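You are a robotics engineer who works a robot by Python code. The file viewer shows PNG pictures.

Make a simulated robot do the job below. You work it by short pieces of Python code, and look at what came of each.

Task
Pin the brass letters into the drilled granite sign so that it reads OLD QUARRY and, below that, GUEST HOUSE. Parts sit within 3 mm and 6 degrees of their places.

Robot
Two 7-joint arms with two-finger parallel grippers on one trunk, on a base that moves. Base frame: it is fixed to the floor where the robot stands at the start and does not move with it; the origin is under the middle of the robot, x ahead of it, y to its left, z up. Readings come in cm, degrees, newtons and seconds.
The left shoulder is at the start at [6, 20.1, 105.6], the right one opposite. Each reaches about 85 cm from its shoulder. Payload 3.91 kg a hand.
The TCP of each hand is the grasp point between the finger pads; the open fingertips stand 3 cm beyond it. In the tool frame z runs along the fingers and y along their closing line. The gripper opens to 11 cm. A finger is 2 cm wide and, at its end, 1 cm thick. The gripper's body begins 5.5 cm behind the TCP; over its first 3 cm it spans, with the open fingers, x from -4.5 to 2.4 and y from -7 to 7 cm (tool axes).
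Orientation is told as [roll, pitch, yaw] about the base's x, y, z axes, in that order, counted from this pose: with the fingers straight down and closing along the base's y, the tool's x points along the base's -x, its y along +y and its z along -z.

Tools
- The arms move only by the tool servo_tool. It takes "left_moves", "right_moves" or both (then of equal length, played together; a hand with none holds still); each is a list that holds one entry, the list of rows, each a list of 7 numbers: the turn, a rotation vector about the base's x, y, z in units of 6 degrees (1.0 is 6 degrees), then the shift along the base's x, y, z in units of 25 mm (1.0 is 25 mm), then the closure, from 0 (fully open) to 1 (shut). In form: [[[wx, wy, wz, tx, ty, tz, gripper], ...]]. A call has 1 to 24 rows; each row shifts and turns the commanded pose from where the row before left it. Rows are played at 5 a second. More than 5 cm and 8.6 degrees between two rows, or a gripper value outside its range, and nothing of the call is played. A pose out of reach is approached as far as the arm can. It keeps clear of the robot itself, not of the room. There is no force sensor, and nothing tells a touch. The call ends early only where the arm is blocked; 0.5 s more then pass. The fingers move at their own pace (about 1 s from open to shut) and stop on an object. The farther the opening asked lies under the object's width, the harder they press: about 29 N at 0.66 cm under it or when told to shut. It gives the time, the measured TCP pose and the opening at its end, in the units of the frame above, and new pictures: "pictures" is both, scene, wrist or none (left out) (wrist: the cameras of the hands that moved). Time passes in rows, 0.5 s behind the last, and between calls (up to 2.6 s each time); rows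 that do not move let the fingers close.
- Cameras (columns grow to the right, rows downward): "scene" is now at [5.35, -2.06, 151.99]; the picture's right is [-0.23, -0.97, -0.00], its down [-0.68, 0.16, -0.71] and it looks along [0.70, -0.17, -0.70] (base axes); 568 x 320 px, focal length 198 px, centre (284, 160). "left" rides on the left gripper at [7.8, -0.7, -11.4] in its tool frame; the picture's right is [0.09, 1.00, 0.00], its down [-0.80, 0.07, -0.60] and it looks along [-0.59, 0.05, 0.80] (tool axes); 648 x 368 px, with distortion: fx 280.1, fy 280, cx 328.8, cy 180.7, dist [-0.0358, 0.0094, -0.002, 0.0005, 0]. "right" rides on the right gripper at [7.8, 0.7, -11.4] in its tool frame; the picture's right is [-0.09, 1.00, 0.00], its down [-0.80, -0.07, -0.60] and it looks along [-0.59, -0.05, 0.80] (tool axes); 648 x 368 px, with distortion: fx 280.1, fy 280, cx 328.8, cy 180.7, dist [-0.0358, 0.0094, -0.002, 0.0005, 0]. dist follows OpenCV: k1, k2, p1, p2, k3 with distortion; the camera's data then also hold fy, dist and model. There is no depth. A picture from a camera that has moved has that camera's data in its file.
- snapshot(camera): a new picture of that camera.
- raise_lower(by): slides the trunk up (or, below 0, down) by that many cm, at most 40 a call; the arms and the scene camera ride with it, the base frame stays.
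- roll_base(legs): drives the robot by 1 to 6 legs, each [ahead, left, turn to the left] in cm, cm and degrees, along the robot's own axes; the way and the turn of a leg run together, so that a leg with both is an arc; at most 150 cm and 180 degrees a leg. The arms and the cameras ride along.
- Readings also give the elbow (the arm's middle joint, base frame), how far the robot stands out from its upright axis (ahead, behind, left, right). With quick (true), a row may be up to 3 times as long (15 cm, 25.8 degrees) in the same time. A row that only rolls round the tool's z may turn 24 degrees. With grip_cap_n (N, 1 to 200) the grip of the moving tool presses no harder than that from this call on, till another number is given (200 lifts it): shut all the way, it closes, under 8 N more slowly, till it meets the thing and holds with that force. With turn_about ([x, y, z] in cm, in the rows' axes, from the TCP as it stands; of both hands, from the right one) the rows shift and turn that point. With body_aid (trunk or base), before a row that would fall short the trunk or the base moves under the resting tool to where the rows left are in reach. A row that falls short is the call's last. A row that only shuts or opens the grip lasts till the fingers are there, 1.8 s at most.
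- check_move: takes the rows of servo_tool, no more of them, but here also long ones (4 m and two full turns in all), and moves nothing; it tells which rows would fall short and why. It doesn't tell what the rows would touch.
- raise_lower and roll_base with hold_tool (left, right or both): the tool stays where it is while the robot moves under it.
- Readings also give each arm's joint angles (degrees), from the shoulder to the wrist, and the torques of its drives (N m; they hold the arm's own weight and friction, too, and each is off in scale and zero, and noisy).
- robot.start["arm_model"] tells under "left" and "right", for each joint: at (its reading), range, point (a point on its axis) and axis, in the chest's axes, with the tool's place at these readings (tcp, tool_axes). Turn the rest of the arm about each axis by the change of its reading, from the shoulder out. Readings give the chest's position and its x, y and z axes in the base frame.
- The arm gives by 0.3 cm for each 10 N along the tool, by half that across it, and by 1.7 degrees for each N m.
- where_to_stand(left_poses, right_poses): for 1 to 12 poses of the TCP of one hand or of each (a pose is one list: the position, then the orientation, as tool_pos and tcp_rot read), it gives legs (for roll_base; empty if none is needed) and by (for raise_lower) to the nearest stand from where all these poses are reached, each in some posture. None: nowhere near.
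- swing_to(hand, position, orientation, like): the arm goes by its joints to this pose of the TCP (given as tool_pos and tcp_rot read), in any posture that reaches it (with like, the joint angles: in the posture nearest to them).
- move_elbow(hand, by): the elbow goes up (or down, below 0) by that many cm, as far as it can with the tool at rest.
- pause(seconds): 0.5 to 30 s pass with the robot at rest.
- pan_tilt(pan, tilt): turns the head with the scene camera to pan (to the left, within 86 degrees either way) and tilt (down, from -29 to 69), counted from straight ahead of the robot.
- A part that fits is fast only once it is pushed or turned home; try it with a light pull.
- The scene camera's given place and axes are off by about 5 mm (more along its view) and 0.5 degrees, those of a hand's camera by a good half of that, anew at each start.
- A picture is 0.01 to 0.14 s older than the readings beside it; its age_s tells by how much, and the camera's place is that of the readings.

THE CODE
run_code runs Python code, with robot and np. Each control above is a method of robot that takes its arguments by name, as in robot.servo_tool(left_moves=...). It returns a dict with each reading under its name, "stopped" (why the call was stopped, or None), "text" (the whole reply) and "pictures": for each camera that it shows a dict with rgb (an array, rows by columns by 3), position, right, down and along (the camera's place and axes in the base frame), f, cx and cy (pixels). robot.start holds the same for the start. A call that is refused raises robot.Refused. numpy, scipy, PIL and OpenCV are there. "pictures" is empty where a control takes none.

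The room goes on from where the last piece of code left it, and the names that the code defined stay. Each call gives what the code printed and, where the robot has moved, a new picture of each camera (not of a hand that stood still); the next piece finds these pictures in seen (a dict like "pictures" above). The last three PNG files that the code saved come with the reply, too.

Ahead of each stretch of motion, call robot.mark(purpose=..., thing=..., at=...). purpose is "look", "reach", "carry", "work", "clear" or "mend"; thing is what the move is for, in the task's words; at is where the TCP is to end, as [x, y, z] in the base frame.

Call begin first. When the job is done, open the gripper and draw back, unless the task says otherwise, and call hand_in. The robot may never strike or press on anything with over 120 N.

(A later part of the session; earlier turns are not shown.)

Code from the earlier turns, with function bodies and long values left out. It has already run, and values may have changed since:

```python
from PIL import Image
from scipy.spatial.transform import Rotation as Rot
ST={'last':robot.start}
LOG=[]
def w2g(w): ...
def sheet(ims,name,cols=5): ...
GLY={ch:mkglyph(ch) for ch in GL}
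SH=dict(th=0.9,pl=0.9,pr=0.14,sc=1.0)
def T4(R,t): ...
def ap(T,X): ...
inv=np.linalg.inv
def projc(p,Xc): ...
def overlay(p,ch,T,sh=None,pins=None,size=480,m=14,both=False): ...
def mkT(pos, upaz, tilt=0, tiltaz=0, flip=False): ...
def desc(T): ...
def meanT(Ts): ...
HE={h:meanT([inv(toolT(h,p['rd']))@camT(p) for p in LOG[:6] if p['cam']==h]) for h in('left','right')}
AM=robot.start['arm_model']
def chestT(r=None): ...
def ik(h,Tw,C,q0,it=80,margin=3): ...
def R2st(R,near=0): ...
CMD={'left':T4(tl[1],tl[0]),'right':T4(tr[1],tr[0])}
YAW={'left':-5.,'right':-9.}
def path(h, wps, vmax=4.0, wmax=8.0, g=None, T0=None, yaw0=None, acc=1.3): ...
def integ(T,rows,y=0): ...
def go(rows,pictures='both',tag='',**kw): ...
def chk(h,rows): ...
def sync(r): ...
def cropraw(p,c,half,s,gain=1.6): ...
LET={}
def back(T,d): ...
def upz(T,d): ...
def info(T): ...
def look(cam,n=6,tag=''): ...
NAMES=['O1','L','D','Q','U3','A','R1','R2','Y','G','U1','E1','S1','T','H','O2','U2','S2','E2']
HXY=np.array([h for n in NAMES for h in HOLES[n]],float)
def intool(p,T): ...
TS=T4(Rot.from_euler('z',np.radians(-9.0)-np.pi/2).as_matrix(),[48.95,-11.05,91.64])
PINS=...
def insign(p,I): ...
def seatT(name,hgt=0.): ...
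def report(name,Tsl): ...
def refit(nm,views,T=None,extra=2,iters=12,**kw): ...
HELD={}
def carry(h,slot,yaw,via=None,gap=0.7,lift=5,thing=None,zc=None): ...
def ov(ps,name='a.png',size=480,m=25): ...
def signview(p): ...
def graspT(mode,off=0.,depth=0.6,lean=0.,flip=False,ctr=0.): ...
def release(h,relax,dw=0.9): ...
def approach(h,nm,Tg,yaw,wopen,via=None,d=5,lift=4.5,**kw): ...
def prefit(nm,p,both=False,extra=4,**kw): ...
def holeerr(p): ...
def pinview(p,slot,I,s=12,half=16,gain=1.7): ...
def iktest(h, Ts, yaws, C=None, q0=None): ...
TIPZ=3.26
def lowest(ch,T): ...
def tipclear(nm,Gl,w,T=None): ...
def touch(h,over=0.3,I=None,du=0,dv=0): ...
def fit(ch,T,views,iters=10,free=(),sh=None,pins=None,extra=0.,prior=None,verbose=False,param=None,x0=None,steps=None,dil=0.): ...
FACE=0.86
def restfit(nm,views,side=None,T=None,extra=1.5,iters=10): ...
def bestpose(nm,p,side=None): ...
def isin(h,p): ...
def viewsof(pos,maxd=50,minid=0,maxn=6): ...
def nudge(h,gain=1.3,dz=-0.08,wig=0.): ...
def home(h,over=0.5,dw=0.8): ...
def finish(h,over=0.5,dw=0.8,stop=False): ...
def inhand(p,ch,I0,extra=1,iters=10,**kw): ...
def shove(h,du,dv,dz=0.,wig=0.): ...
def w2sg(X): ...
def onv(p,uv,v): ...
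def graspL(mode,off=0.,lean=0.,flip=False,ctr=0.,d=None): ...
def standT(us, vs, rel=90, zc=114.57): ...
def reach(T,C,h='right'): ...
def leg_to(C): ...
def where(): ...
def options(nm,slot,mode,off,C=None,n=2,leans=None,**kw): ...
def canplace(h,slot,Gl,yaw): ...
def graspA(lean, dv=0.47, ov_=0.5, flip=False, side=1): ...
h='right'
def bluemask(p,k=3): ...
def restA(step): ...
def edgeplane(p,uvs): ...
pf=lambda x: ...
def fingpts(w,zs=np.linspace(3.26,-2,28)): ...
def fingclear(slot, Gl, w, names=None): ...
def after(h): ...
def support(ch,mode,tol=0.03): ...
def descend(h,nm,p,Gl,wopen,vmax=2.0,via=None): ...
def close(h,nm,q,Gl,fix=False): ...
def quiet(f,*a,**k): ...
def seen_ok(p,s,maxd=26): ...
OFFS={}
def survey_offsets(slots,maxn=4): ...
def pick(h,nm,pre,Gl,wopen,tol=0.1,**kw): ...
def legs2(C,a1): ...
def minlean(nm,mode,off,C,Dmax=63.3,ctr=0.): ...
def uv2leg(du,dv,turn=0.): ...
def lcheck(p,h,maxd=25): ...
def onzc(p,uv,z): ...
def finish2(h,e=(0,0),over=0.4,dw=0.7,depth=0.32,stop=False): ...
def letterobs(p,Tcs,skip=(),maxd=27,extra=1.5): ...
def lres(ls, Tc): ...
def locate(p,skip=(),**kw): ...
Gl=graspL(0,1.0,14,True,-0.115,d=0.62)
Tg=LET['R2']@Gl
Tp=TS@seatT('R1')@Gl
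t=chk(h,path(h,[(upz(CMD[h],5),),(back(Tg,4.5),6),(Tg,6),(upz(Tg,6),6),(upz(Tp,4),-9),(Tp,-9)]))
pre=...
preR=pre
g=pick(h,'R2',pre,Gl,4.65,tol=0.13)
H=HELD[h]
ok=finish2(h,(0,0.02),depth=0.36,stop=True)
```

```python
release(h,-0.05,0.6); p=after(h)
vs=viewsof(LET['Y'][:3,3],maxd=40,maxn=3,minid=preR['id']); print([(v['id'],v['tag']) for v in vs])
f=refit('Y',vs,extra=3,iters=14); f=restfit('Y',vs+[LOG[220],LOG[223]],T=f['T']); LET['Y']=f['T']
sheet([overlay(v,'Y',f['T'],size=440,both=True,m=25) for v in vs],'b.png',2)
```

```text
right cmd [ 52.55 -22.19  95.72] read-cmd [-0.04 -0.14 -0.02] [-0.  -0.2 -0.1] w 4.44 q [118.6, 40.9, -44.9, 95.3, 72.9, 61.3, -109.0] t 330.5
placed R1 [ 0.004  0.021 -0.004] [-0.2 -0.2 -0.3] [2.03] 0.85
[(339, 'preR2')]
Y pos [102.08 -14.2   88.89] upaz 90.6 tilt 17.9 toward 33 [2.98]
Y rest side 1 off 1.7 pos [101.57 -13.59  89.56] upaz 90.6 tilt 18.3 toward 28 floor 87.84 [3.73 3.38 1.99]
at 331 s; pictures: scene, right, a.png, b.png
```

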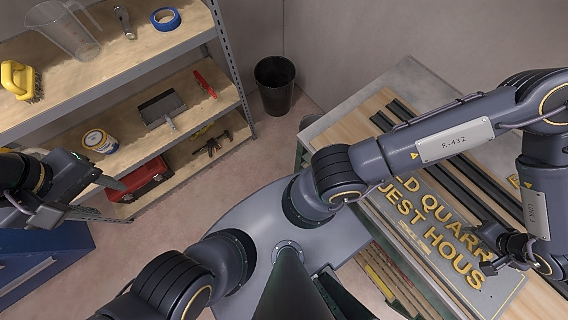

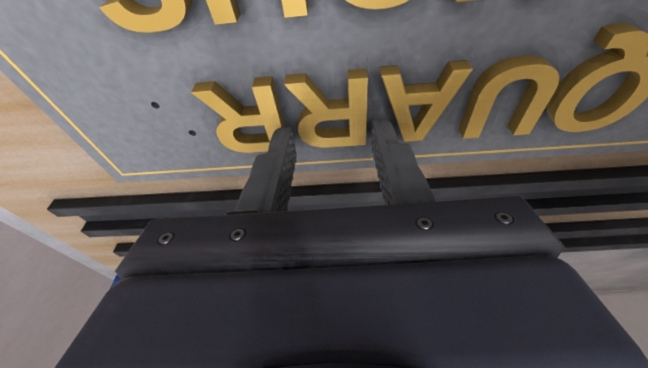

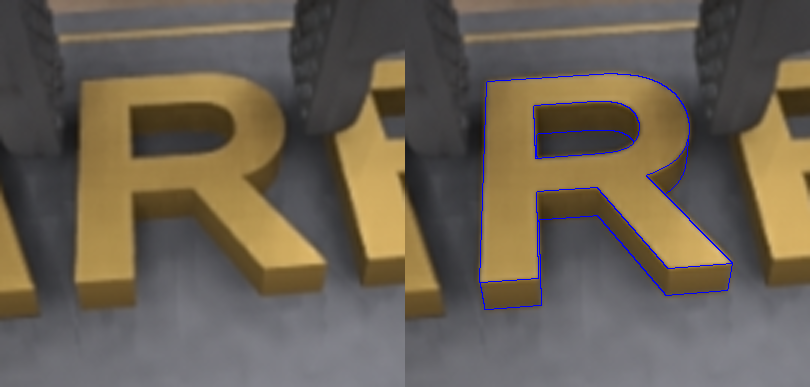

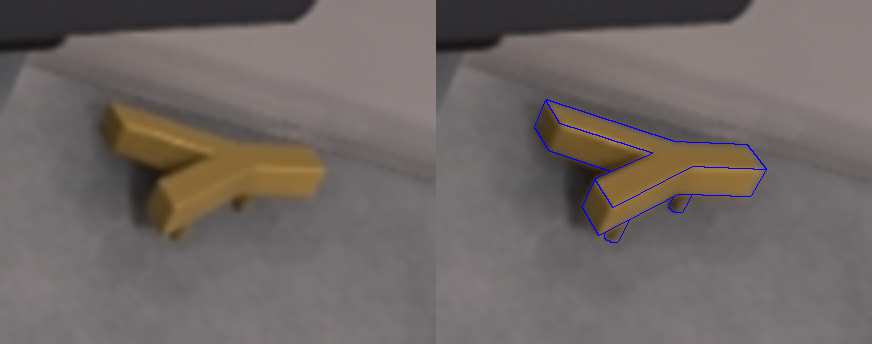

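```python
OFFS['R1']=np.array([0.005,0.005])
def graspY(lean,x0=-0.85,d=1.0,flip=False):
    G=graspT(90,0,d,lean,flip); c=ap(G,[[1,0,TIPZ],[-1,0,TIPZ]]); lo=c[np.argmin(c[:,2])]; return T4(np.eye(3),[x0-lo[0],0,0])@G
LET['Y']=T4(np.eye(3),[0.25,0,-0.1])@LET['Y']; print(w2sg(LET['Y'][:3,3]))
C0=chestT()
for us in(-3,-6,-9):
    C=T4(np.eye(3),TS[:3,0]*(us+27.9))@C0
    for ln in(-40,-42,-44):
        G=graspY(ln); Tg=LET['Y']@G; print(us,ln,info(Tg),'D %.1f %.1f'%(reach(Tg,C)[1],reach(back(Tg,4.5),C)[1]),tipclear('Y',G,5.2),fingclear('Y',G,5.1),'| place',np.round(reach(TS@seatT('Y')@G,C)[0]),info(TS@seatT('Y')@G))
print(np.round(GLY['E'][0],2).tolist()); print(desc(LET['E2']))
print('wall',w2sg(onzc(preR,[[5,152],[200,207]],87.75)))
```

```text
[[-5.7 52.7 89.5]]
-3 -40 [100.32 -13.21  92.09] swing [ -7.9 -24. ] yaw 2.5 D 63.9 61.9 0.45 {'S2': 1.8, 'R2': 1.13} | place [ 52.  36. -63. 130. -63.   4. 145.] [ 50.66 -29.78  94.44] swing [-39.5   6.3] yaw -99.0
-3 -42 [100.2  -13.21  92.08] swing [ -7.8 -26. ] yaw 2.6 D 63.2 61.0 0.45 {'S2': 1.79, 'R2': 1.1} | place [ 49.  39. -65. 131. -67.   4. 152.] [ 50.68 -29.67  94.39] swing [-41.5   6.6] yaw -99.0
-3 -44 [100.08 -13.22  92.06] swing [ -7.7 -28. ] yaw 2.8 D 62.5 60.2 0.45 {'S2': 1.79, 'R2': 1.07} | place [ 48.  41. -66. 131. -72.   4. 159.] [ 50.7  -29.56  94.34] swing [-43.4   6.9] yaw -99.0
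-6 -40 [100.32 -13.21  92.09] swing [ -7.9 -24. ] yaw 2.5 D 63.8 61.8 0.45 {'S2': 1.8, 'R2': 1.13} | place [ 58.  38. -64. 128. -49.  -1. 127.] [ 50.66 -29.78  94.44] swing [-39.5   6.3] yaw -99.0
-6 -42 [100.2  -13.21  92.08] swing [ -7.8 -26. ] yaw 2.6 D 63.1 60.9 0.45 {'S2': 1.79, 'R2': 1.1} | place [ 55.  41. -66. 129. -51.  -2. 133.] [ 50.68 -29.67  94.39] swing [-41.5   6.6] yaw -99.0
-6 -44 [100.08 -13.22  92.06] swing [ -7.7 -28. ] yaw 2.8 D 62.3 60.0 0.45 {'S2': 1.79, 'R2': 1.07} | place [ 53.  45. -68. 129. -54.  -3. 138.] [ 50.7  -29.56  94.34] swing [-43.4   6.9] yaw -99.0
-9 -40 [100.32 -13.21  92.09] swing [ -7.9 -24. ] yaw 2.5 D 63.8 61.8 0.45 {'S2': 1.8, 'R2': 1.13} | place [ 66.  37. -60. 126. -38.  -3. 112.] [ 50.66 -29.78  94.44] swing [-39.5   6.3] yaw -99.0
-9 -42 [100.2  -13.21  92.08] swing [ -7.8 -26. ] yaw 2.6 D 63.1 60.9 0.45 {'S2': 1.79, 'R2': 1.1} | place [ 63.  40. -63. 126. -39.  -4. 116.] [ 50.68 -29.67  94.39] swing [-41.5   6.6] yaw -99.0
-9 -44 [100.08 -13.22  92.06] swing [ -7.7 -28. ] yaw 2.8 D 62.4 60.0 0.45 {'S2': 1.79, 'R2': 1.07} | place [ 60.  44. -66. 127. -40.  -5. 120.] [ 50.7  -29.56  94.34] swing [-43.4   6.9] yaw -99.0
[[1.83, -2.25], [1.83, -1.52], [-0.89, -1.52], [-0.89, -0.34], [1.51, -0.34], [1.51, 0.39], [-0.89, 0.39], [-0.89, 1.52], [1.7, 1.52], [1.7, 2.25], [-1.83, 2.25], [-1.83, -2.25]]
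pos [ 84.11 -28.11  87.79] upaz -111.7 tilt 179.6 toward 11
wall [[17.4 56.3 87.8]
 [-7.4 56.1 87.8]]
at 331 s; pictures: none, as the robot has not moved
```

```python
C=T4(np.eye(3),TS[:3,0]*(-9+27.9))@C0; Gl=graspY(-43); Tg=LET['Y']@Gl; Tp=TS@seatT('Y')@Gl
Dm=C@inv(C0); Tpre=inv(Dm)@upz(back(Tg,5),0.5); print(w2sg(Tpre[:3,3]),w2sg(ap(Tpre,fingpts(6,[TIPZ]))).max(0),w2sg(ap(Tpre,fingpts(6,[TIPZ]))).min(0))
def graspE(d=0.66,flip=False):
    # from the back: closing along the letter's x, on the stem and the middle bar
    y=np.array([-1. if flip else 1.,0,0]); z=np.array([0,0,1.]); x=np.cross(y,z); tip=np.array([-0.16,0.025,-FACE+d]); return T4(np.c_[x,y,z],tip-TIPZ*z)
for fl in(False,True): print(fl,info(LET['E2']@graspE(flip=fl)))
TE=LET['E2']@graspE(flip=abs(R2st((LET['E2']@graspE())[:3,:3])[1]+112)>30)
rows=path(h,[(upz(CMD[h],5.5),),(Tpre,3,w2g(6.0))]); t=chk(h,rows); print(len(rows),t)
qq=iktest(h,[upz(CMD[h],5.5),Tpre],[-9,3]); iktest(h,[Tg,upz(Tg,7),upz(Tp,4),Tp,upz(Tp,6),back(TE,5),TE],[3,3,-99,-99,-99,-112,-112],C=C,q0=qq)
LG=[uv2leg(18.9,-0.1)]; print(LG)
if t.startswith('every'):
    robot.mark(purpose='reach',thing='brass letter Y',at=[float(x) for x in np.round(Tg[:3,3],1)])
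    r=go({h:rows},pictures='none')
    r=robot.roll_base(legs=LG); print(r['stopped']); sync(r); where(); print(info(CMD[h]))
    pre=look(h,6,'preY')
    if r['stopped'] is None: bestpose('Y',pre); print(lowest('Y',LET['Y'])); ov([pre],size=600)
```

```text
[[-25.   48.6  97. ]] [-20.7  51.7  95.2] [-28.9  48.6  93.1]
False [ 83.93 -28.08  91.25] swing [ 0.1 -0.4] yaw -111.7
True [ 83.93 -28.08  91.25] swing [ 0.1 -0.4] yaw 68.3
19 every row is in reach
   [ 52.55 -22.19 101.22] swing [ -2.7 -13.8] yaw -8.7 [ 117.   34.  -49.   95.   66.   66. -104.] err 0.00
   [100.83   6.1   96.98] swing [ -7.7 -27. ] yaw 2.7 [ 70.  56. -54.  44.  54.  47. -34.] err 0.01
   [100.14 -13.22  92.07] swing [ -7.7 -27. ] yaw 2.7 [ 76.  65. -54.  31.  55.  48. -28.] err 0.00
   [100.14 -13.22  99.07] swing [ -7.7 -27. ] yaw 2.7 [ 75.  58. -56.  31.  53.  54. -27.] err 0.01
   [ 50.69 -29.62  98.36] swing [-42.5   6.7] yaw -99.0 [ 55.  37. -75. 127.  68.   5.   5.] err 0.01
   [ 50.69 -29.62  94.36] swing [-42.5   6.7] yaw -99.0 [ 71.  33. -51. 126.  67.  -9.   6.] err 0.01
   [ 50.69 -29.62 100.36] swing [-42.5   6.7] yaw -99.0 [ 49.  42. -86. 127.  72.  14.   2.] err 0.01
   [ 83.89 -28.09  96.25] swing [ 0.1 -0.4] yaw -111.7 [ 89.  61. -69.  37.  68.  84.  66.] err 0.00
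   [ 83.93 -28.08  91.25] swing [ 0.1 -0.4] yaw -111.7 [ 90.  66. -68.  37.  70.  80.  66.] err 0.01
[[-18.87, -1.03, 0.0]]
right cmd [100.83   6.1   96.98] read-cmd [-0.02 -0.13  0.13] [ 0.2  0.1 -0.2] w 6.05 q [70.2, 55.3, -53.1, 44.7, 53.7, 46.6, -33.6] t 334.8
None
base [8.52, -0.7, 77.9] axis [[ -4.2 -41.5 114.7]] right shoulder [[ -8.9 -21.1 114.7]]
[ 97.81 -12.68  97.06] swing [ -7.7 -26.9] yaw 2.6
Y pos [101.77 -13.72  89.45] upaz 90.7 tilt 18.2 toward 29 [1.76]
Y rest side 1 off 0.3 pos [101.67 -13.71  89.53] upaz 90.9 tilt 18.3 toward 28 floor 87.82 [1.78]
87.79041312685972
at 337 s; pictures: scene, right, left, a.png
```

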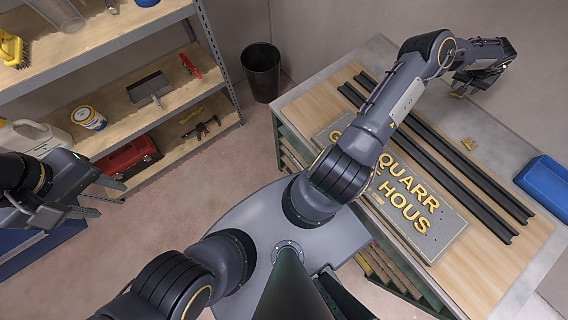

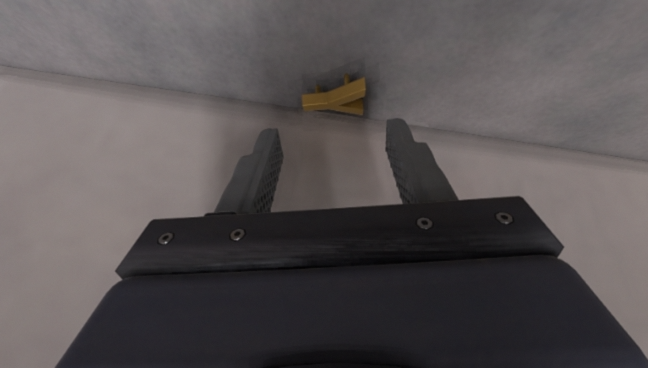

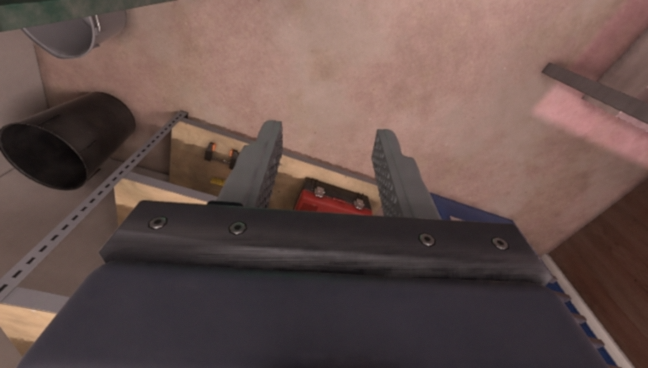

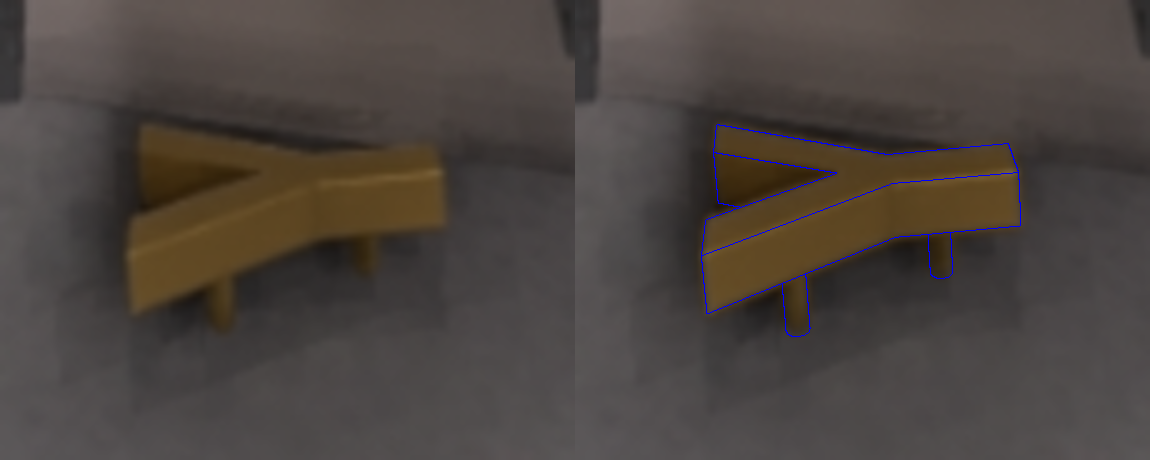

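```python
robot.mark(purpose='reach',thing='brass letter Y',at=[float(x) for x in np.round((LET['Y']@Gl)[:3,3],1)])
print(reach(LET['Y']@Gl,chestT())[1],tipclear('Y',Gl,5.2))
d_=descend(h,'Y',pre,Gl,5.2); ov([d_],size=600); print(np.round(d_['fit']['sd'],3))
f=restfit('Y',[d_],side=1,extra=0.5); I2=intool(d_,f['T']); print(np.round(ap(inv(I2),[[1,0,TIPZ],[-1,0,TIPZ]]),2))
```

```text
62.514190112400264 0.45
grasp [100.08 -13.32  92.25] swing [ -7.7 -27.2] yaw 2.9
right cmd [100.08 -13.32  92.25] read-cmd [-0.08  0.04  0.34] [-0.  -0.1  0.1] w 5.2 q [76.2, 63.7, -51.6, 32.2, 53.9, 46.8, -29.3] t 338.6
off plan [ 0.21  0.08 -0.25] [-0.  -0.1 -0.5] [1.63] tip corners [[-1.06, -0.09, -0.75], [0.4, -0.08, 0.62]]
[0.084 0.007 0.031 0.004 0.005 0.007 0.009]
Y rest side 1 off 0.2 pos [101.63 -13.7   89.57] upaz 91.0 tilt 18.3 toward 28 floor 87.85 [1.65]
[[-0.93 -0.09 -0.8 ]
 [ 0.52 -0.08  0.57]]
at 339 s; pictures: scene, right, a.png
```

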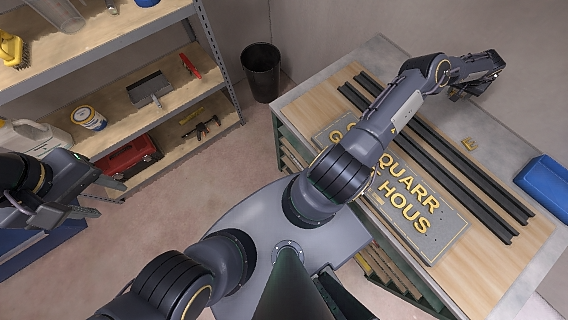

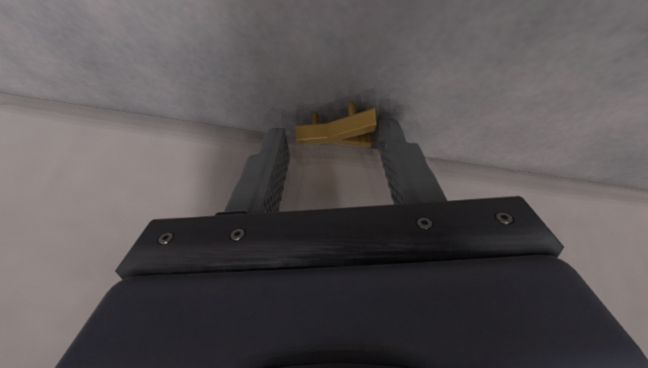

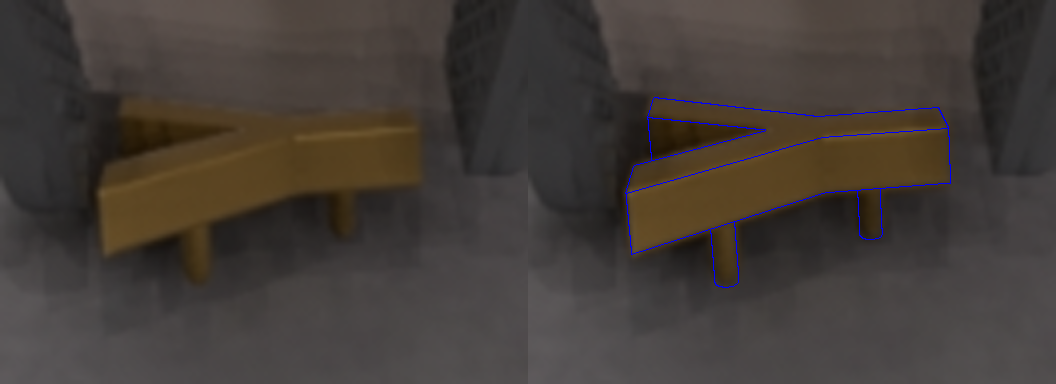

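```python
d_['I']=meanT([d_['I'],I2]); g=close(h,'Y',d_,Gl,fix=True); ov([g],size=600)
```

```text
right cmd [100.16 -13.27  91.98] read-cmd [-0.04  0.05  0.07] [0.  0.1 0.2] w 4.38 q [76.4, 64.2, -51.6, 31.4, 53.8, 46.9, -28.8] t 340.4
in hand off plan [ 0.06 -0.01  0.08] [ 0.2 -0.2  0.2] [1.64] tip corners [[-0.92, 0.01, -1.07], [0.55, 0.01, 0.29]]
at 340 s; pictures: scene, right, a.png
```

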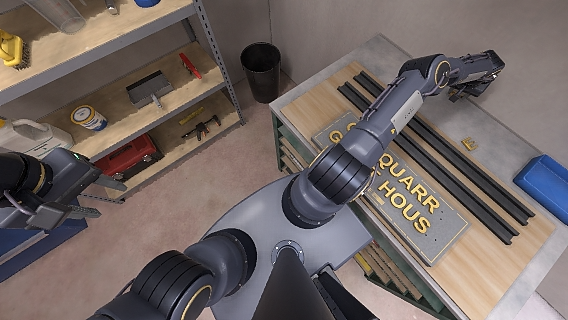

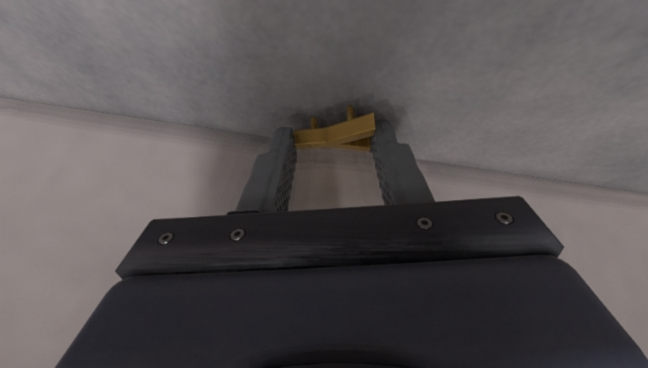

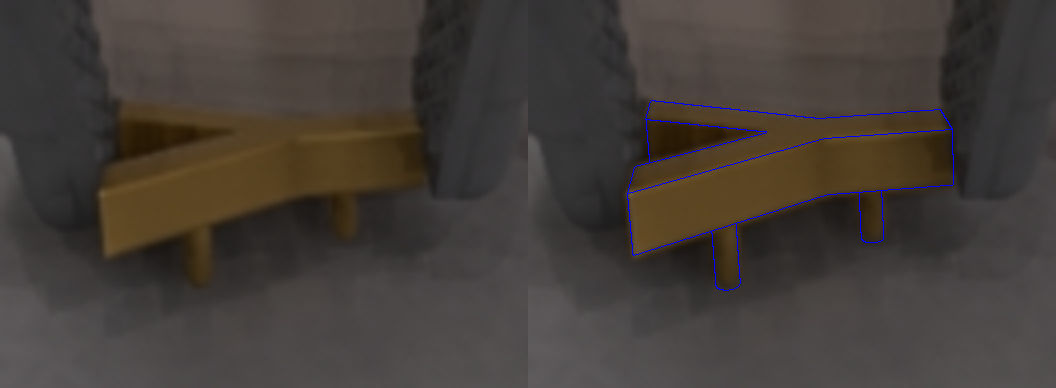

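```python
V1=T4(np.eye(3),[-0.9,0.1,2.5])@CMD[h]; V2=T4(np.eye(3),[-5,-0.5,7])@CMD[h]
q=carry(h,'Y',-99,gap=0.4,via=[(V1,),(V2,)])
if q is not None: ov([g,q],size=440); print(q.get('lres'),holeerr(q),len(q['bs']),np.round(np.sqrt(np.diag(q['hcov'])),3),np.round(q['fit']['sd'],3)); sheet(pinview(q,'Y',HELD[h]['I']),'b.png',4)
```

```text
hover [ 50.72 -29.57  95.71] swing [-42.2   7. ] yaw -99.1
20 every row is in reach
right cmd [ 50.72 -29.57  95.71] read-cmd [-0.   -0.03  0.12] [0.  0.  0.3] w 4.38 q [65.4, 33.7, -59.4, 126.6, 71.7, -4.1, 1.2] t 345.4
holes 1 0.338 | moved in hand [ 0.17 -0.   -0.06] [ 0.2 -0.2  0.1] [3.25]
I [-0.48 -0.01  3.26] [ 0.4 -0.4  0.3]
Y tips-holes [[-0.09, -0.02, 0.29], [-0.07, -0.01, 0.29]] rot [ 0.1 -0.2  0.4] above seat 1.300
sign pos [ 48.93 -11.31  91.52] upaz -9.1 tilt 0.2 toward -63
{'U2': [0.02, 0.0], 'R2': [0.0, 0.01], 'R1': [0.0, -0.0]} {'E2.1': [0.0, 0.06]} 27 [0.019 0.013 0.015 0.001 0.001 0.001] [0.043 0.004 0.015 0.002 0.002 0.004 0.003]
at 345 s; pictures: scene, right, a.png, b.png
```

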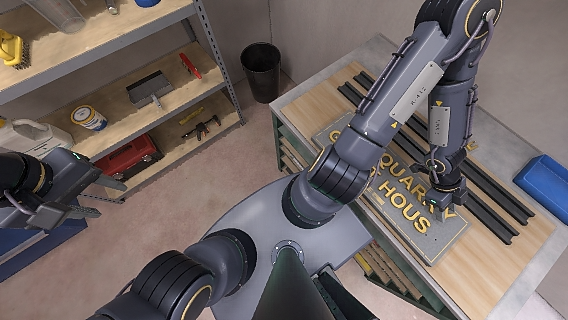

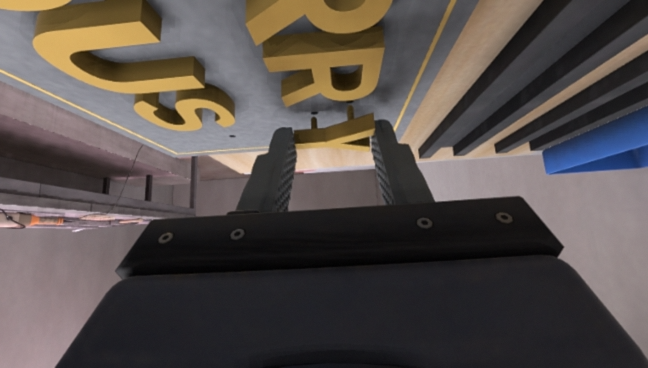

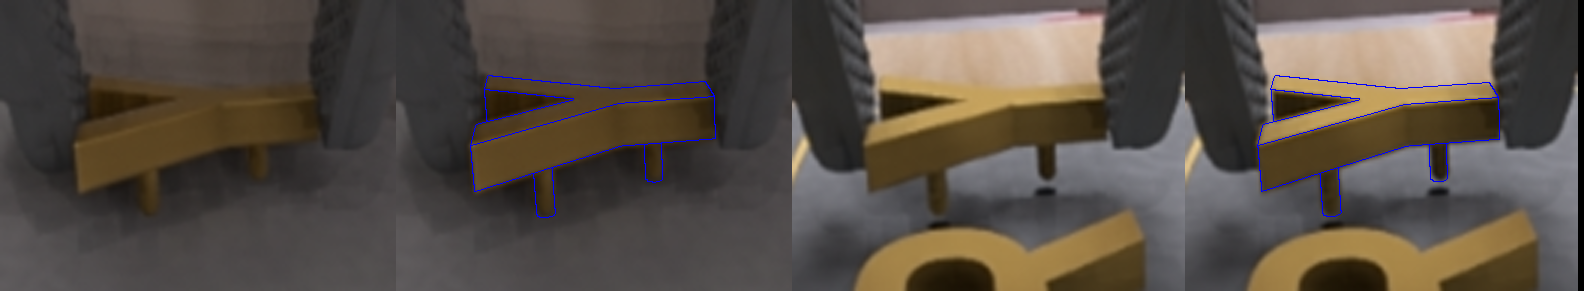

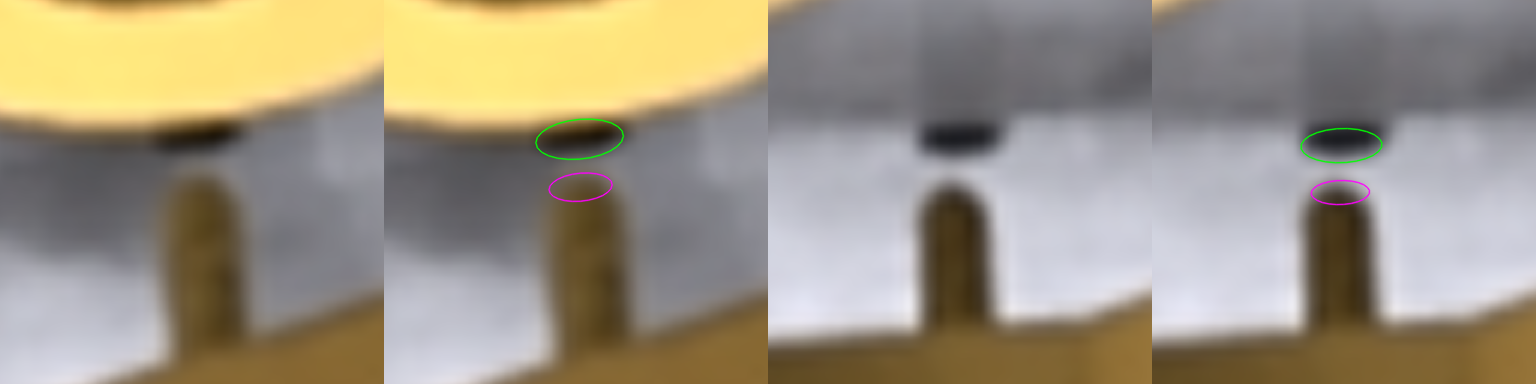

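```python
H=HELD[h]; Ig=H['Is'][0]
def rel2(I): d=inv(Ig)@I; return np.round(d[:3,3],3),np.round(Rot.from_matrix(d[:3,:3]).as_rotvec(degrees=True),1)
q2=look(h,16,'hoverY2'); locate(q2)
for nm_,pp in(('hover',q2),('grasp',g)):
  for dx in(-0.15,0.1,0.35):
    I0=Ig@T4(np.eye(3),[dx,0,-dx*0.35]); I,f=inhand(pp,'Y',I0,extra=0.3,iters=16,sh=dict(SH,pl=SH['pl']-0.05)); print(nm_,dx,rel2(I),f['cost'],round(f['dil'],3))
for nm_,pp in(('down',d_),('pre',pre)):
    f=quiet(refit,'Y',[pp],extra=0.3,iters=16,free=('dil',),sh=dict(SH,pl=SH['pl']-0.05)); f2=quiet(restfit,'Y',[pp],side=1,extra=0.3,iters=14)
    for ff in(f,f2): print(nm_,rel2(intool(g,ff['T'])),ff['cost'],round(ff['dil'],3))
f=quiet(refit,'Y',[pre,d_],extra=0.3,iters=16); print('both',rel2(intool(g,f['T'])),f['cost'])
print(SH)
# pins and holes across the picture
a=q2['rgb']; Tcl=inv(HE[h])@Ig
def cen(prof,x0):
    bg=np.linspace(prof[:2].mean(),prof[-2:].mean(),len(prof)); w=np.clip(np.abs(prof-bg),0,None); w=np.minimum(w,0.7*w.max()); return x0+(w*np.arange(len(w))).sum()/w.sum()
k=NAMES.index('Y')
for j in range(2):
    P=projc(q2,ap(Tcl,np.array([[*PINS['Y'][j],-1.55]])))[0]; x0=int(round(P[0]))-7; y=int(round(P[1])); c=np.mean([cen(a[yy,x0:x0+15,2],x0) for yy in(y-1,y,y+1)])
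    Hh=projc(q2,ap(q2['Tcs'],np.array([[*HXY[2*k+j],0]])))[0]; x0=int(round(Hh[0]))-7; y=int(round(Hh[1])); c2=[round(cen(a[yy,x0:x0+15,2],x0),2) for yy in(y-1,y,y+1)]
    print(j,'pin model %.2f seen %.2f'%(P[0],c),'| hole model',np.round(Hh,2),'seen',c2)
```

```text
hover -0.15 (array([ 0.161, -0.005, -0.063]), array([ 0.3, -0.1,  0.1])) [3.13] 0.026
hover 0.1 (array([ 0.173, -0.004, -0.068]), array([ 0.3, -0.1,  0.1])) [3.16] 0.027
hover 0.35 (array([ 0.145, -0.002, -0.057]), array([ 0.3, -0.1,  0.2])) [3.13] 0.025
grasp -0.15 (array([-0.028, -0.   ,  0.009]), array([-0. ,  0.1,  0.1])) [1.59] 0.009
grasp 0.1 (array([-0.042, -0.   ,  0.012]), array([-0. ,  0.1,  0. ])) [1.59] 0.006
grasp 0.35 (array([-0.045, -0.001,  0.014]), array([-0. ,  0.1,  0. ])) [1.59] 0.005
down (array([-0.158, -0.005,  0.102]), array([-0.2,  0. , -0.6])) [1.58] 0.001
down (array([-0.248, -0.003,  0.134]), array([-0. ,  0.3, -0.2])) [1.65] -0.006
pre (array([-0.07 , -0.009,  0.042]), array([-0.1,  0. , -0.5])) [1.71] -0.001
pre (array([ 0.066, -0.011, -0.024]), array([-0. ,  0.3, -0.3])) [1.77] 0.013
both (array([-0.183, -0.006,  0.109]), array([-0.1,  0.1, -0.4])) [1.85 1.63]
{'th': 0.85, 'pl': 1.02, 'pr': 0.165, 'sc': 1.0}
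0 pin model 349.74 seen 349.95 | hole model [349.26 101.58] seen [np.float64(349.5), np.float64(348.9), np.float64(348.43)]
1 pin model 313.47 seen 313.57 | hole model [313.75 113.11] seen [np.float64(314.1), np.float64(313.87), np.float64(313.62)]
at 345 s; pictures: none, as the robot has not moved
```

```python
H['I']=Ig@T4(np.eye(3),[-0.04,-0.003,0.014]); H['p']=q2; report('Y',insign(q2,H['I']))
p=touch(h,0.25); sheet(pinview(p,'Y',H['I']),'b.png',4); print(p.get('lres'))
```

```text
Y tips-holes [[-0.3, -0.02, 0.37], [-0.29, -0.02, 0.37]] rot [-0.1 -0.   0.3] above seat 1.378
right cmd [ 50.7  -29.86  95.09] read-cmd [-0.07 -0.11  0.07] [ 0.   0.2 -0.1] w 4.38 q [68.0, 34.3, -56.5, 125.7, 71.3, -4.9, 2.2] t 347.1
holes 1 0.364 | moved in hand [ 0.263  0.007 -0.105] [0.3 0.3 0.3] cost [3.82]
Y tips-holes [[0.02, 0.05, -0.34], [0.01, 0.04, -0.33]] rot [-0.1 -0.1 -0.3] above seat 0.677
Y tips-holes [[0.27, 0.06, -0.43], [0.27, 0.06, -0.44]] rot [ 0.2  0.2 -0. ] above seat 0.571
force [-1.4 -0.5 -1.5] tcp [18.14   4.784  3.518]
{'U2': [0.02, 0.0], 'R2': [0.01, 0.01], 'R1': [0.01, 0.0]}
at 347 s; pictures: scene, right, b.png
```

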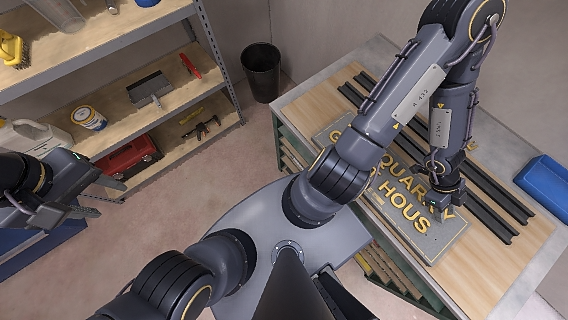

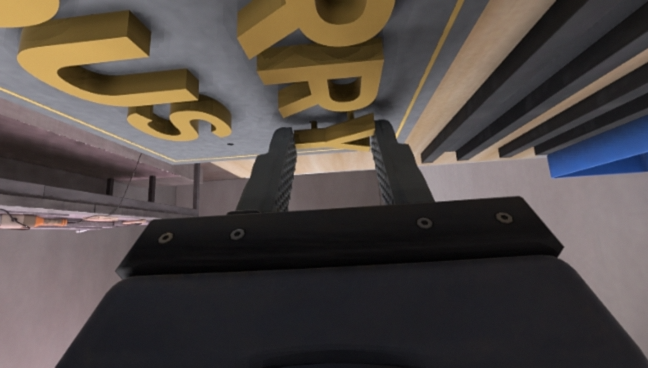

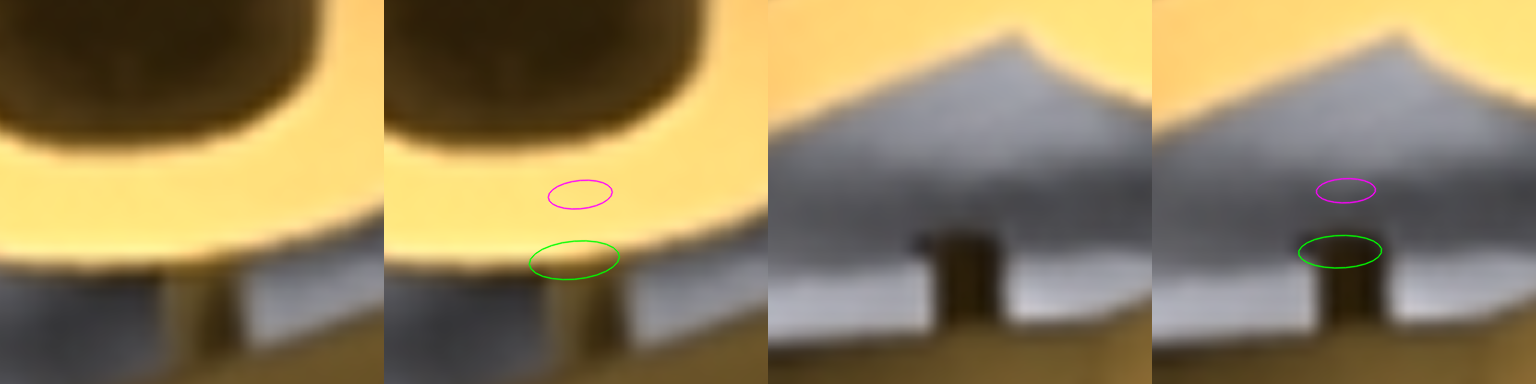

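```python
r=go({h:path(h,[(upz(CMD[h],-0.44),)],vmax=0.3)},pictures='none'); release(h,0,0.7); p=after(h); print(p.get('lres'))
f=fit('Y',seatT('Y'),[signview(p)],10,extra=1,free=('dil',),sh=dict(SH,pl=0.01),param=lambda x:seatT('Y')@T4(np.eye(3),[0,x[0],x[1]]),x0=np.zeros(2),steps=[1,1]); print(f['x'],f['cost'])
Image.fromarray(cropraw(p,(335,115),60,8,1.4)[::-1,::-1]).save('b.png')
```

```text
right cmd [ 50.7  -29.86  94.65] read-cmd [ 0.07 -0.03  0.03] [0.  0.2 0. ] w 4.38 q [69.9, 34.0, -53.8, 125.6, 70.1, -6.5, 3.3] t 348.3
right cmd [ 50.7  -29.86  94.65] read-cmd [ 0.06 -0.01  0.03] [ 0.   0.3 -0.1] w 5.09 q [69.9, 34.0, -53.8, 125.6, 70.1, -6.5, 3.3] t 349.1
placed Y [ 0.362 -0.032 -0.111] [ 0.  -0.2 -0.2] [7.04] 0.85
{'U2': [0.01, -0.0], 'R2': [0.01, 0.0], 'R1': [0.01, -0.0]}
[-0.0254803   0.01331161] [5.54]
at 349 s; pictures: scene, right, a.png, b.png
```

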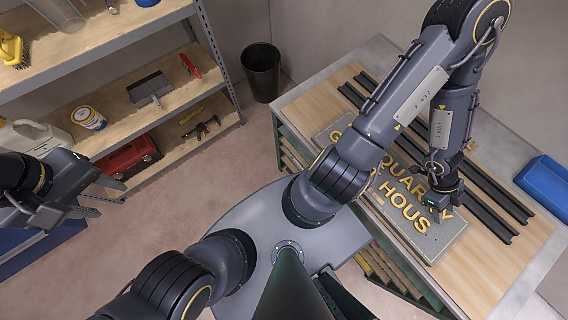

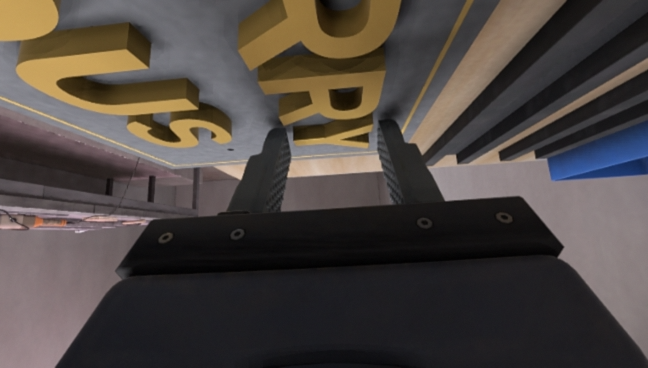

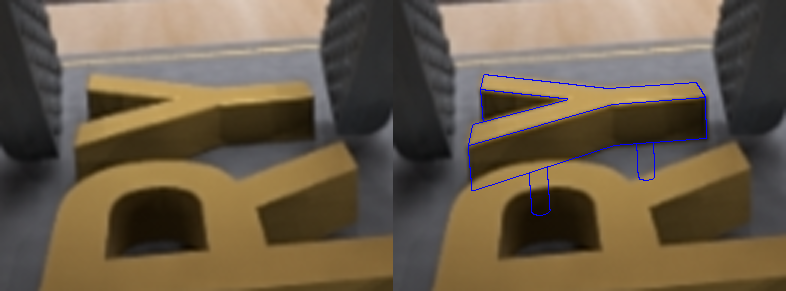

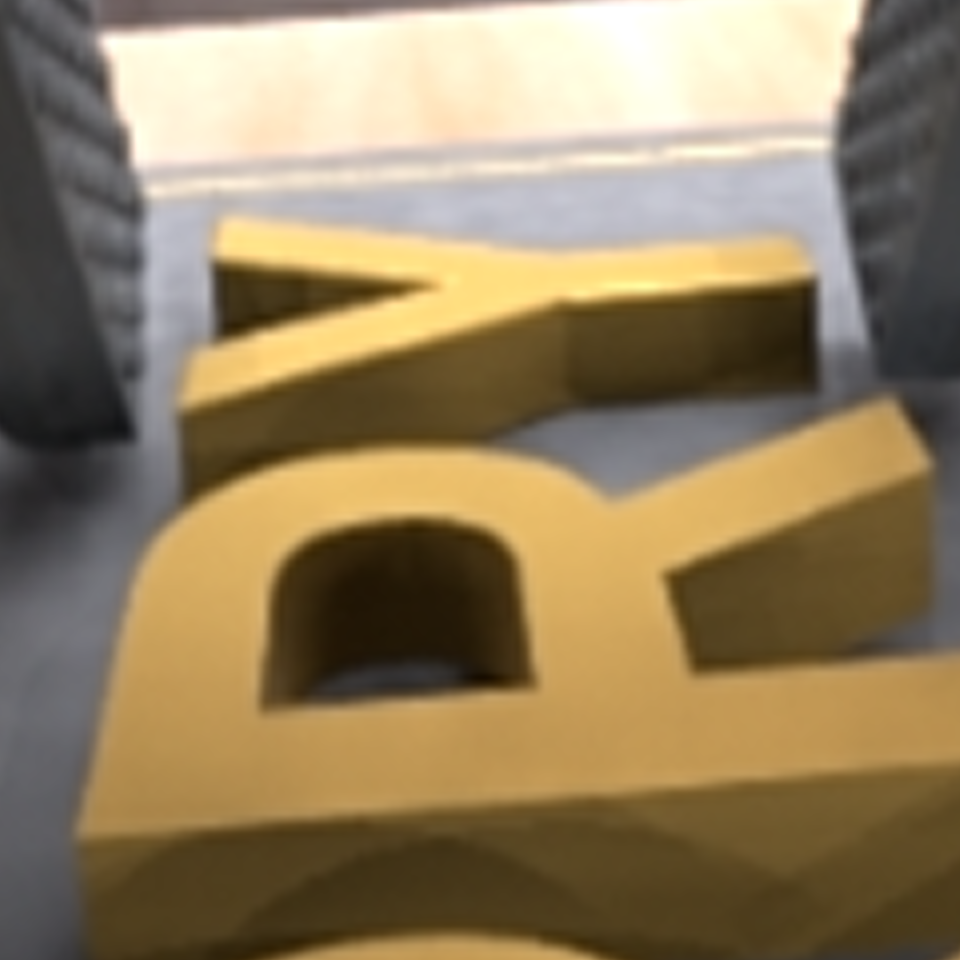

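```python
OFFS['Y']=np.array([0,-.025])
GE=graspE(0.64); TE=LET['E2']@GE; print(info(TE),reach(TE,chestT())[1])
t=chk(h,path(h,[(upz(CMD[h],5.5),),(back(TE,4.5),-112),(TE,-112)])); print(t)
if t.startswith('every'):
    pre=approach(h,'E2',TE,-112,5.0,lift=5.5,d=4.5)
    prefit('E2',pre); print(lowest('E',LET['E2'])); ov([pre],size=600)
```

```text
[ 83.93 -28.08  91.27] swing [ 0.1 -0.4] yaw -111.7 61.87996629526019
every row is in reach
13 every row is in reach
right cmd [ 83.9  -28.09  95.77] read-cmd [-0.07 -0.05  0.16] [ 0.  -0.2  0.2] w 5.09 q [90.2, 61.0, -66.2, 36.5, 65.9, 83.3, 65.8] t 352.7
E2 pos [ 84.18 -28.16  87.64] upaz -111.9 tilt 179.0 toward -158 [3.45]
87.5890865535877
at 353 s; pictures: scene, right, a.png
```

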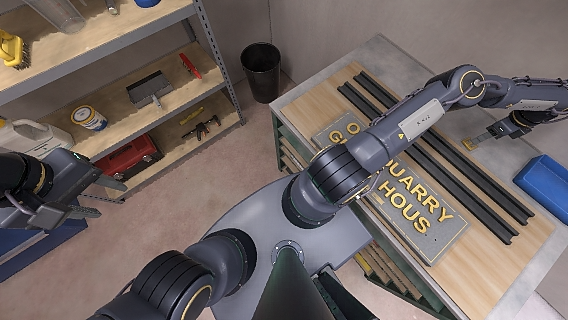

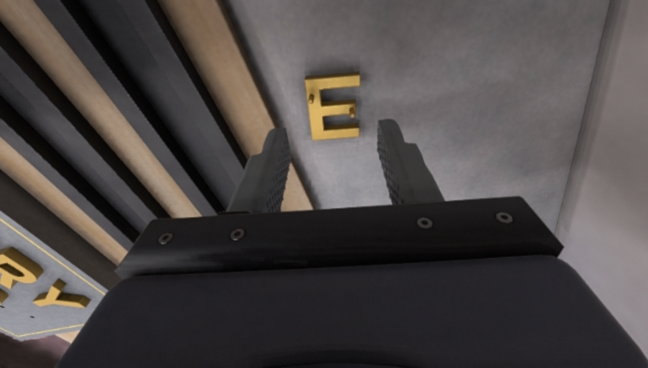

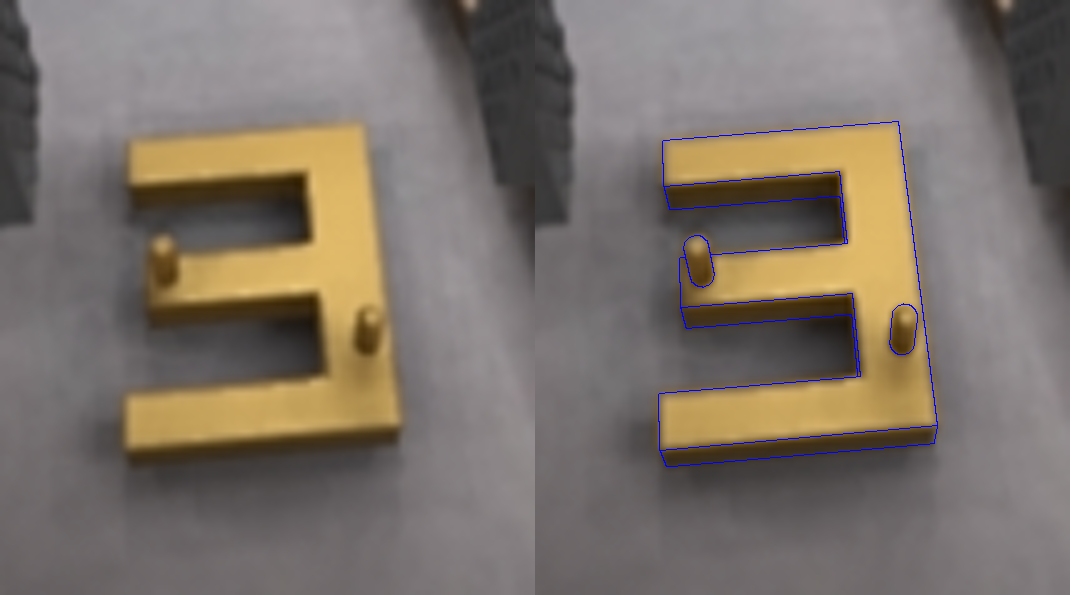

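```python
T_=LET['E2']; yw=np.arctan2(T_[1,1],T_[0,1]); LET['E2']=mkT(T_[:3,3]+[0,0,0.05],np.degrees(yw),flip=True); print(desc(LET['E2']))
print(w2sg(ap(LET['E2']@GE,fingpts(4.3,[TIPZ]))).min(0))
g=pick(h,'E2',pre,GE,4.3,tol=0.15)
if g is not None: ov([g],size=500)
```

```text
pos [ 84.18 -28.16  87.69] upaz -111.9 tilt 180.0 toward 0
[ 9.8 34.1 87.9]
grasp [ 83.89 -28.15  91.03] swing [-0.1  0.1] yaw -112.0
right cmd [ 83.89 -28.15  91.03] read-cmd [0.17 0.05 0.06] [-0.1  0.  -0.1] w 4.27 q [90.3, 66.2, -67.1, 35.4, 68.8, 80.0, 66.7] t 354.2
off plan [-0.01  0.11 -0.05] [-0.1 -0.2 -0.2] [2.41] tip corners [[-0.14, -1.09, -0.18], [-0.15, 0.91, -0.17]]
right cmd [ 83.89 -28.15  91.03] read-cmd [0.18 0.02 0.08] [-0.1  0.  -0.1] w 3.24 q [90.5, 66.2, -67.0, 35.2, 68.7, 80.1, 66.8] t 355.2
in hand off plan [-0.02  0.09 -0.  ] [-0.1 -0.2 -0.1] [2.65] tip corners [[-0.13, -1.06, -0.22], [-0.14, 0.94, -0.22]]
at 355 s; pictures: scene, right, a.png
```

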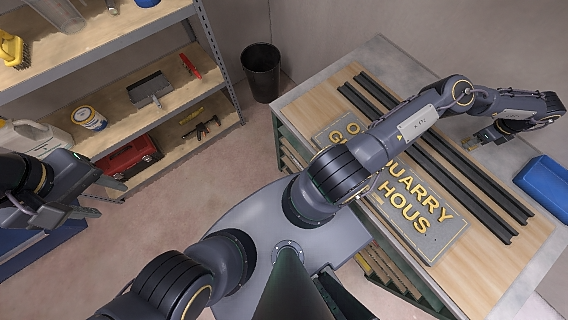

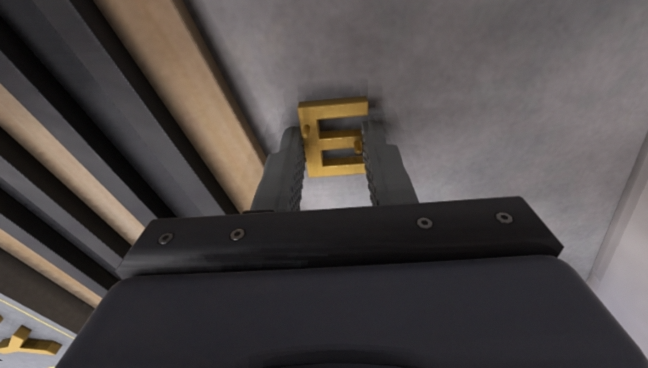

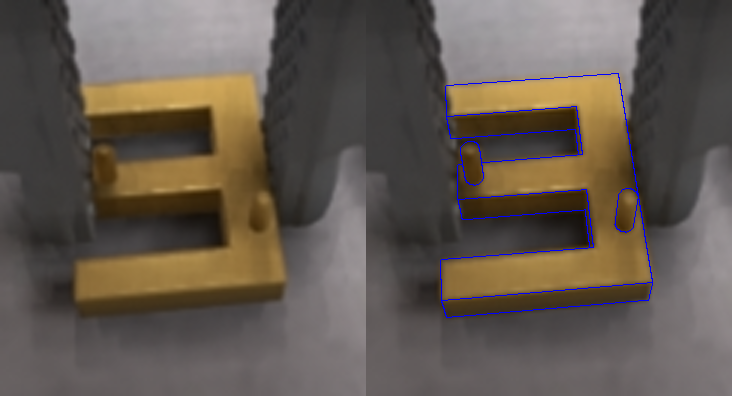

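```python
IR=HELD['right']['I']; C0=chestT(); print(info(CMD['left']),YAW['left'],np.round(ap(inv(C0),CMD['left'][:3,3]),1),AM['left']['range'])
def follow(h,q0,T0,y0,wps,C):
    qq=np.array(q0,float); tr=0; mg=99; rg=np.array(AM[h]['range']); em=0; Q=[]
    rows=path(h,wps,T0=T0,yaw0=y0,vmax=4.5); Ts,y=integ(T0,rows,y0)
    for Ti in Ts[1::2]+[Ts[-1]]:
        q1,e,pt=ik(h,Ti,C,qq,30); tr+=np.abs(q1-qq).sum(); qq=q1; em=max(em,e); mg=min(mg,(qq-rg[:,0]).min(),(rg[:,1]-qq).min())
    return qq,tr,mg,em,len(rows),y,pt
def baseT(u,v,rel):
    c=ap(TS,[u,v,0]); c[2]=C0[2,3]; return T4(Rot.from_euler('z',-9+rel,degrees=True).as_matrix(),c)
CF=baseT(10,-51.5,0)
def handT(pos,az,el,roll):
    n=np.array([np.cos(np.radians(el))*np.cos(np.radians(az)),np.cos(np.radians(el))*np.sin(np.radians(az)),np.sin(np.radians(el))]); a=np.cross([0,0,1.],n); a/=np.linalg.norm(a); b=np.cross(n,a)
    return T4(np.c_[a,b,n]@Rot.from_euler('z',roll,degrees=True).as_matrix(),pos)
res_=[]
qr0=ST['last']['right_joint angles']; ql0=ST['last']['left_joint angles']
for pos,az,el in(((42,0,-3),90,0),((42,0,3),90,15),((45,-5,0),80,10)):
  for roll in range(0,360,45):
    Th=handT(pos,az,el,roll); TR=C0@Th@inv(IR)
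    yr=R2st(TR[:3,:3],YAW['right']+60)[1]
    a=follow('right',qr0,CMD['right'],YAW['right'],[(upz(CMD['right'],8),),(TR,yr)],C0)
    if a[3]>0.3: continue
    for fl in(False,True):
        GL=graspL(90,0.1,0,fl,d=0.62); TL=C0@Th@GL
        b=follow('left',ql0,CMD['left'],YAW['left'],[(back(TL,5),None),(TL,)],C0)
        if b[3]>0.3: continue
        Dm=CF@inv(C0); Tp=TS@seatT('E2')@GL; y0=R2st((Dm@TL)[:3,:3],b[5]-87)[1]
        c=follow('left',b[0],Dm@TL,y0,[(back(Dm@TL,4),),(upz(Tp,5),None),(Tp,)],CF)
        if c[3]>0.3: continue
        res_.append((a[1]+b[1]+c[1],pos,az,el,roll,fl,round(yr),a,b,c))
res_.sort(key=lambda x:x[0])
for x in res_[:12]: print(round(x[0]),x[1:7],'R',np.round(x[7][0]),round(x[7][2]),x[7][4],'L',np.round(x[8][0]),round(x[8][2]),x[8][4],'place',np.round(x[9][0]),round(x[9][2]),x[9][4],round(x[9][5]))
```

```text
[ -7.43  30.69 122.26] swing [ 0.1 -0.1] yaw 97.6 97.59991273349306 [27.  22.3  7.4] [[-129.0, 129.0], [-84.0, 118.0], [-147.0, 147.0], [2.0, 152.0], [-164.0, 164.0], [-115.0, 115.0], [-172.0, 172.0]]
1066 ((45, -5, 0), 80, 10, 135, True, 22) R [ -8.  43. -29. 113.  91. 100. -21.] 13 26 L [-29.  46. -34.  97.  81.  90.  89.] 21 21 place [-61.  81. -51.  69.  41.  62. 104.] 22 16 81
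1066 ((45, -5, 0), 80, 10, 180, True, -23) R [-15.  46. -38. 113.  95. 106.  24.] 8 25 L [-29.  46. -35.  97.  81.  90. 134.] 20 25 place [-59.  79. -47.  69.  36.  60. 107.] 21 19 81
1075 ((42, 0, 3), 90, 15, 135, True, 33) R [-17.  45. -30. 112.  93. 107. -19.] 8 27 L [-35.  30. -43. 110.  77.  82.  91.] 27 21 place [-60.  79. -48.  69.  38.  61. 106.] 30 16 81
1082 ((42, 0, 3), 90, 15, 180, True, -13) R [-23.  48. -38. 113.  96. 112.  27.] 3 26 L [-34.  29. -41. 110.  76.  81. 136.] 27 26 place [-57.  76. -42.  69.  30.  58. 110.] 31 20 81
1084 ((45, -5, 0), 80, 10, 225, False, -68) R [-20.  49. -45. 113.  98. 111.  70.] 3 25 L [-27.  45. -32.  97.  80.  89.  -1.] 23 14 place [-56.  75. -38.  69.  26.  57. -68.] 23 24 -99
1099 ((45, -5, 0), 80, 10, 180, False, -23) R [-15.  46. -38. 113.  95. 106.  24.] 8 25 L [-26.  44. -30.  97.  79.  88. -46.] 23 15 place [-58.  77. -42.  69.  31.  59. -70.] 24 19 -99
1116 ((42, 0, 3), 90, 15, 225, False, -58) R [-23.  47. -38. 112.  96. 112.  72.] 3 26 L [-37.  31. -45. 110.  78.  83.   1.] 28 14 place [-56.  76. -40.  69.  27.  58. -69.] 29 24 -99
1119 ((45, -5, 0), 80, 10, 270, False, -113) R [-20.  49. -45. 113.  98. 111. 115.] 3 25 L [-28.  45. -33.  97.  80.  89.  44.] 22 17 place [-54.  74. -34.  69.  20.  56. -65.] 22 29 -99
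1124 ((42, 0, 3), 90, 15, 180, False, -13) R [-23.  48. -38. 113.  96. 112.  27.] 3 26 L [-38.  31. -47. 110.  78.  84. -44.] 28 14 place [-59.  78. -46.  69.  35.  60. -73.] 28 20 -99
1141 ((42, 0, 3), 90, 15, 90, True, 78) R [-10.  43. -21. 112.  89. 101. -64.] 13 32 L [-36.  31. -44. 110.  77.  83.  46.] 28 17 place [-62.  82. -54.  69.  45.  63. 103.] 29 14 81
1142 ((45, -5, 0), 80, 10, 90, True, 68) R [ -1.  41. -20. 112.  88.  95. -66.] 16 31 L [-28.  45. -33.  97.  80.  89.  44.] 22 17 place [-63.  82. -55.  69.  45.  64. 103.] 23 15 81
1150 ((42, 0, 3), 90, 15, 270, False, -103) R [-23.  47. -38. 112.  96. 111. 117.] 3 26 L [-36.  31. -44. 110.  77.  83.  46.] 28 17 place [-53.  73. -33.  69.  19.  56. -64.] 29 29 -99
at 355 s; pictures: none, as the robot has not moved
```

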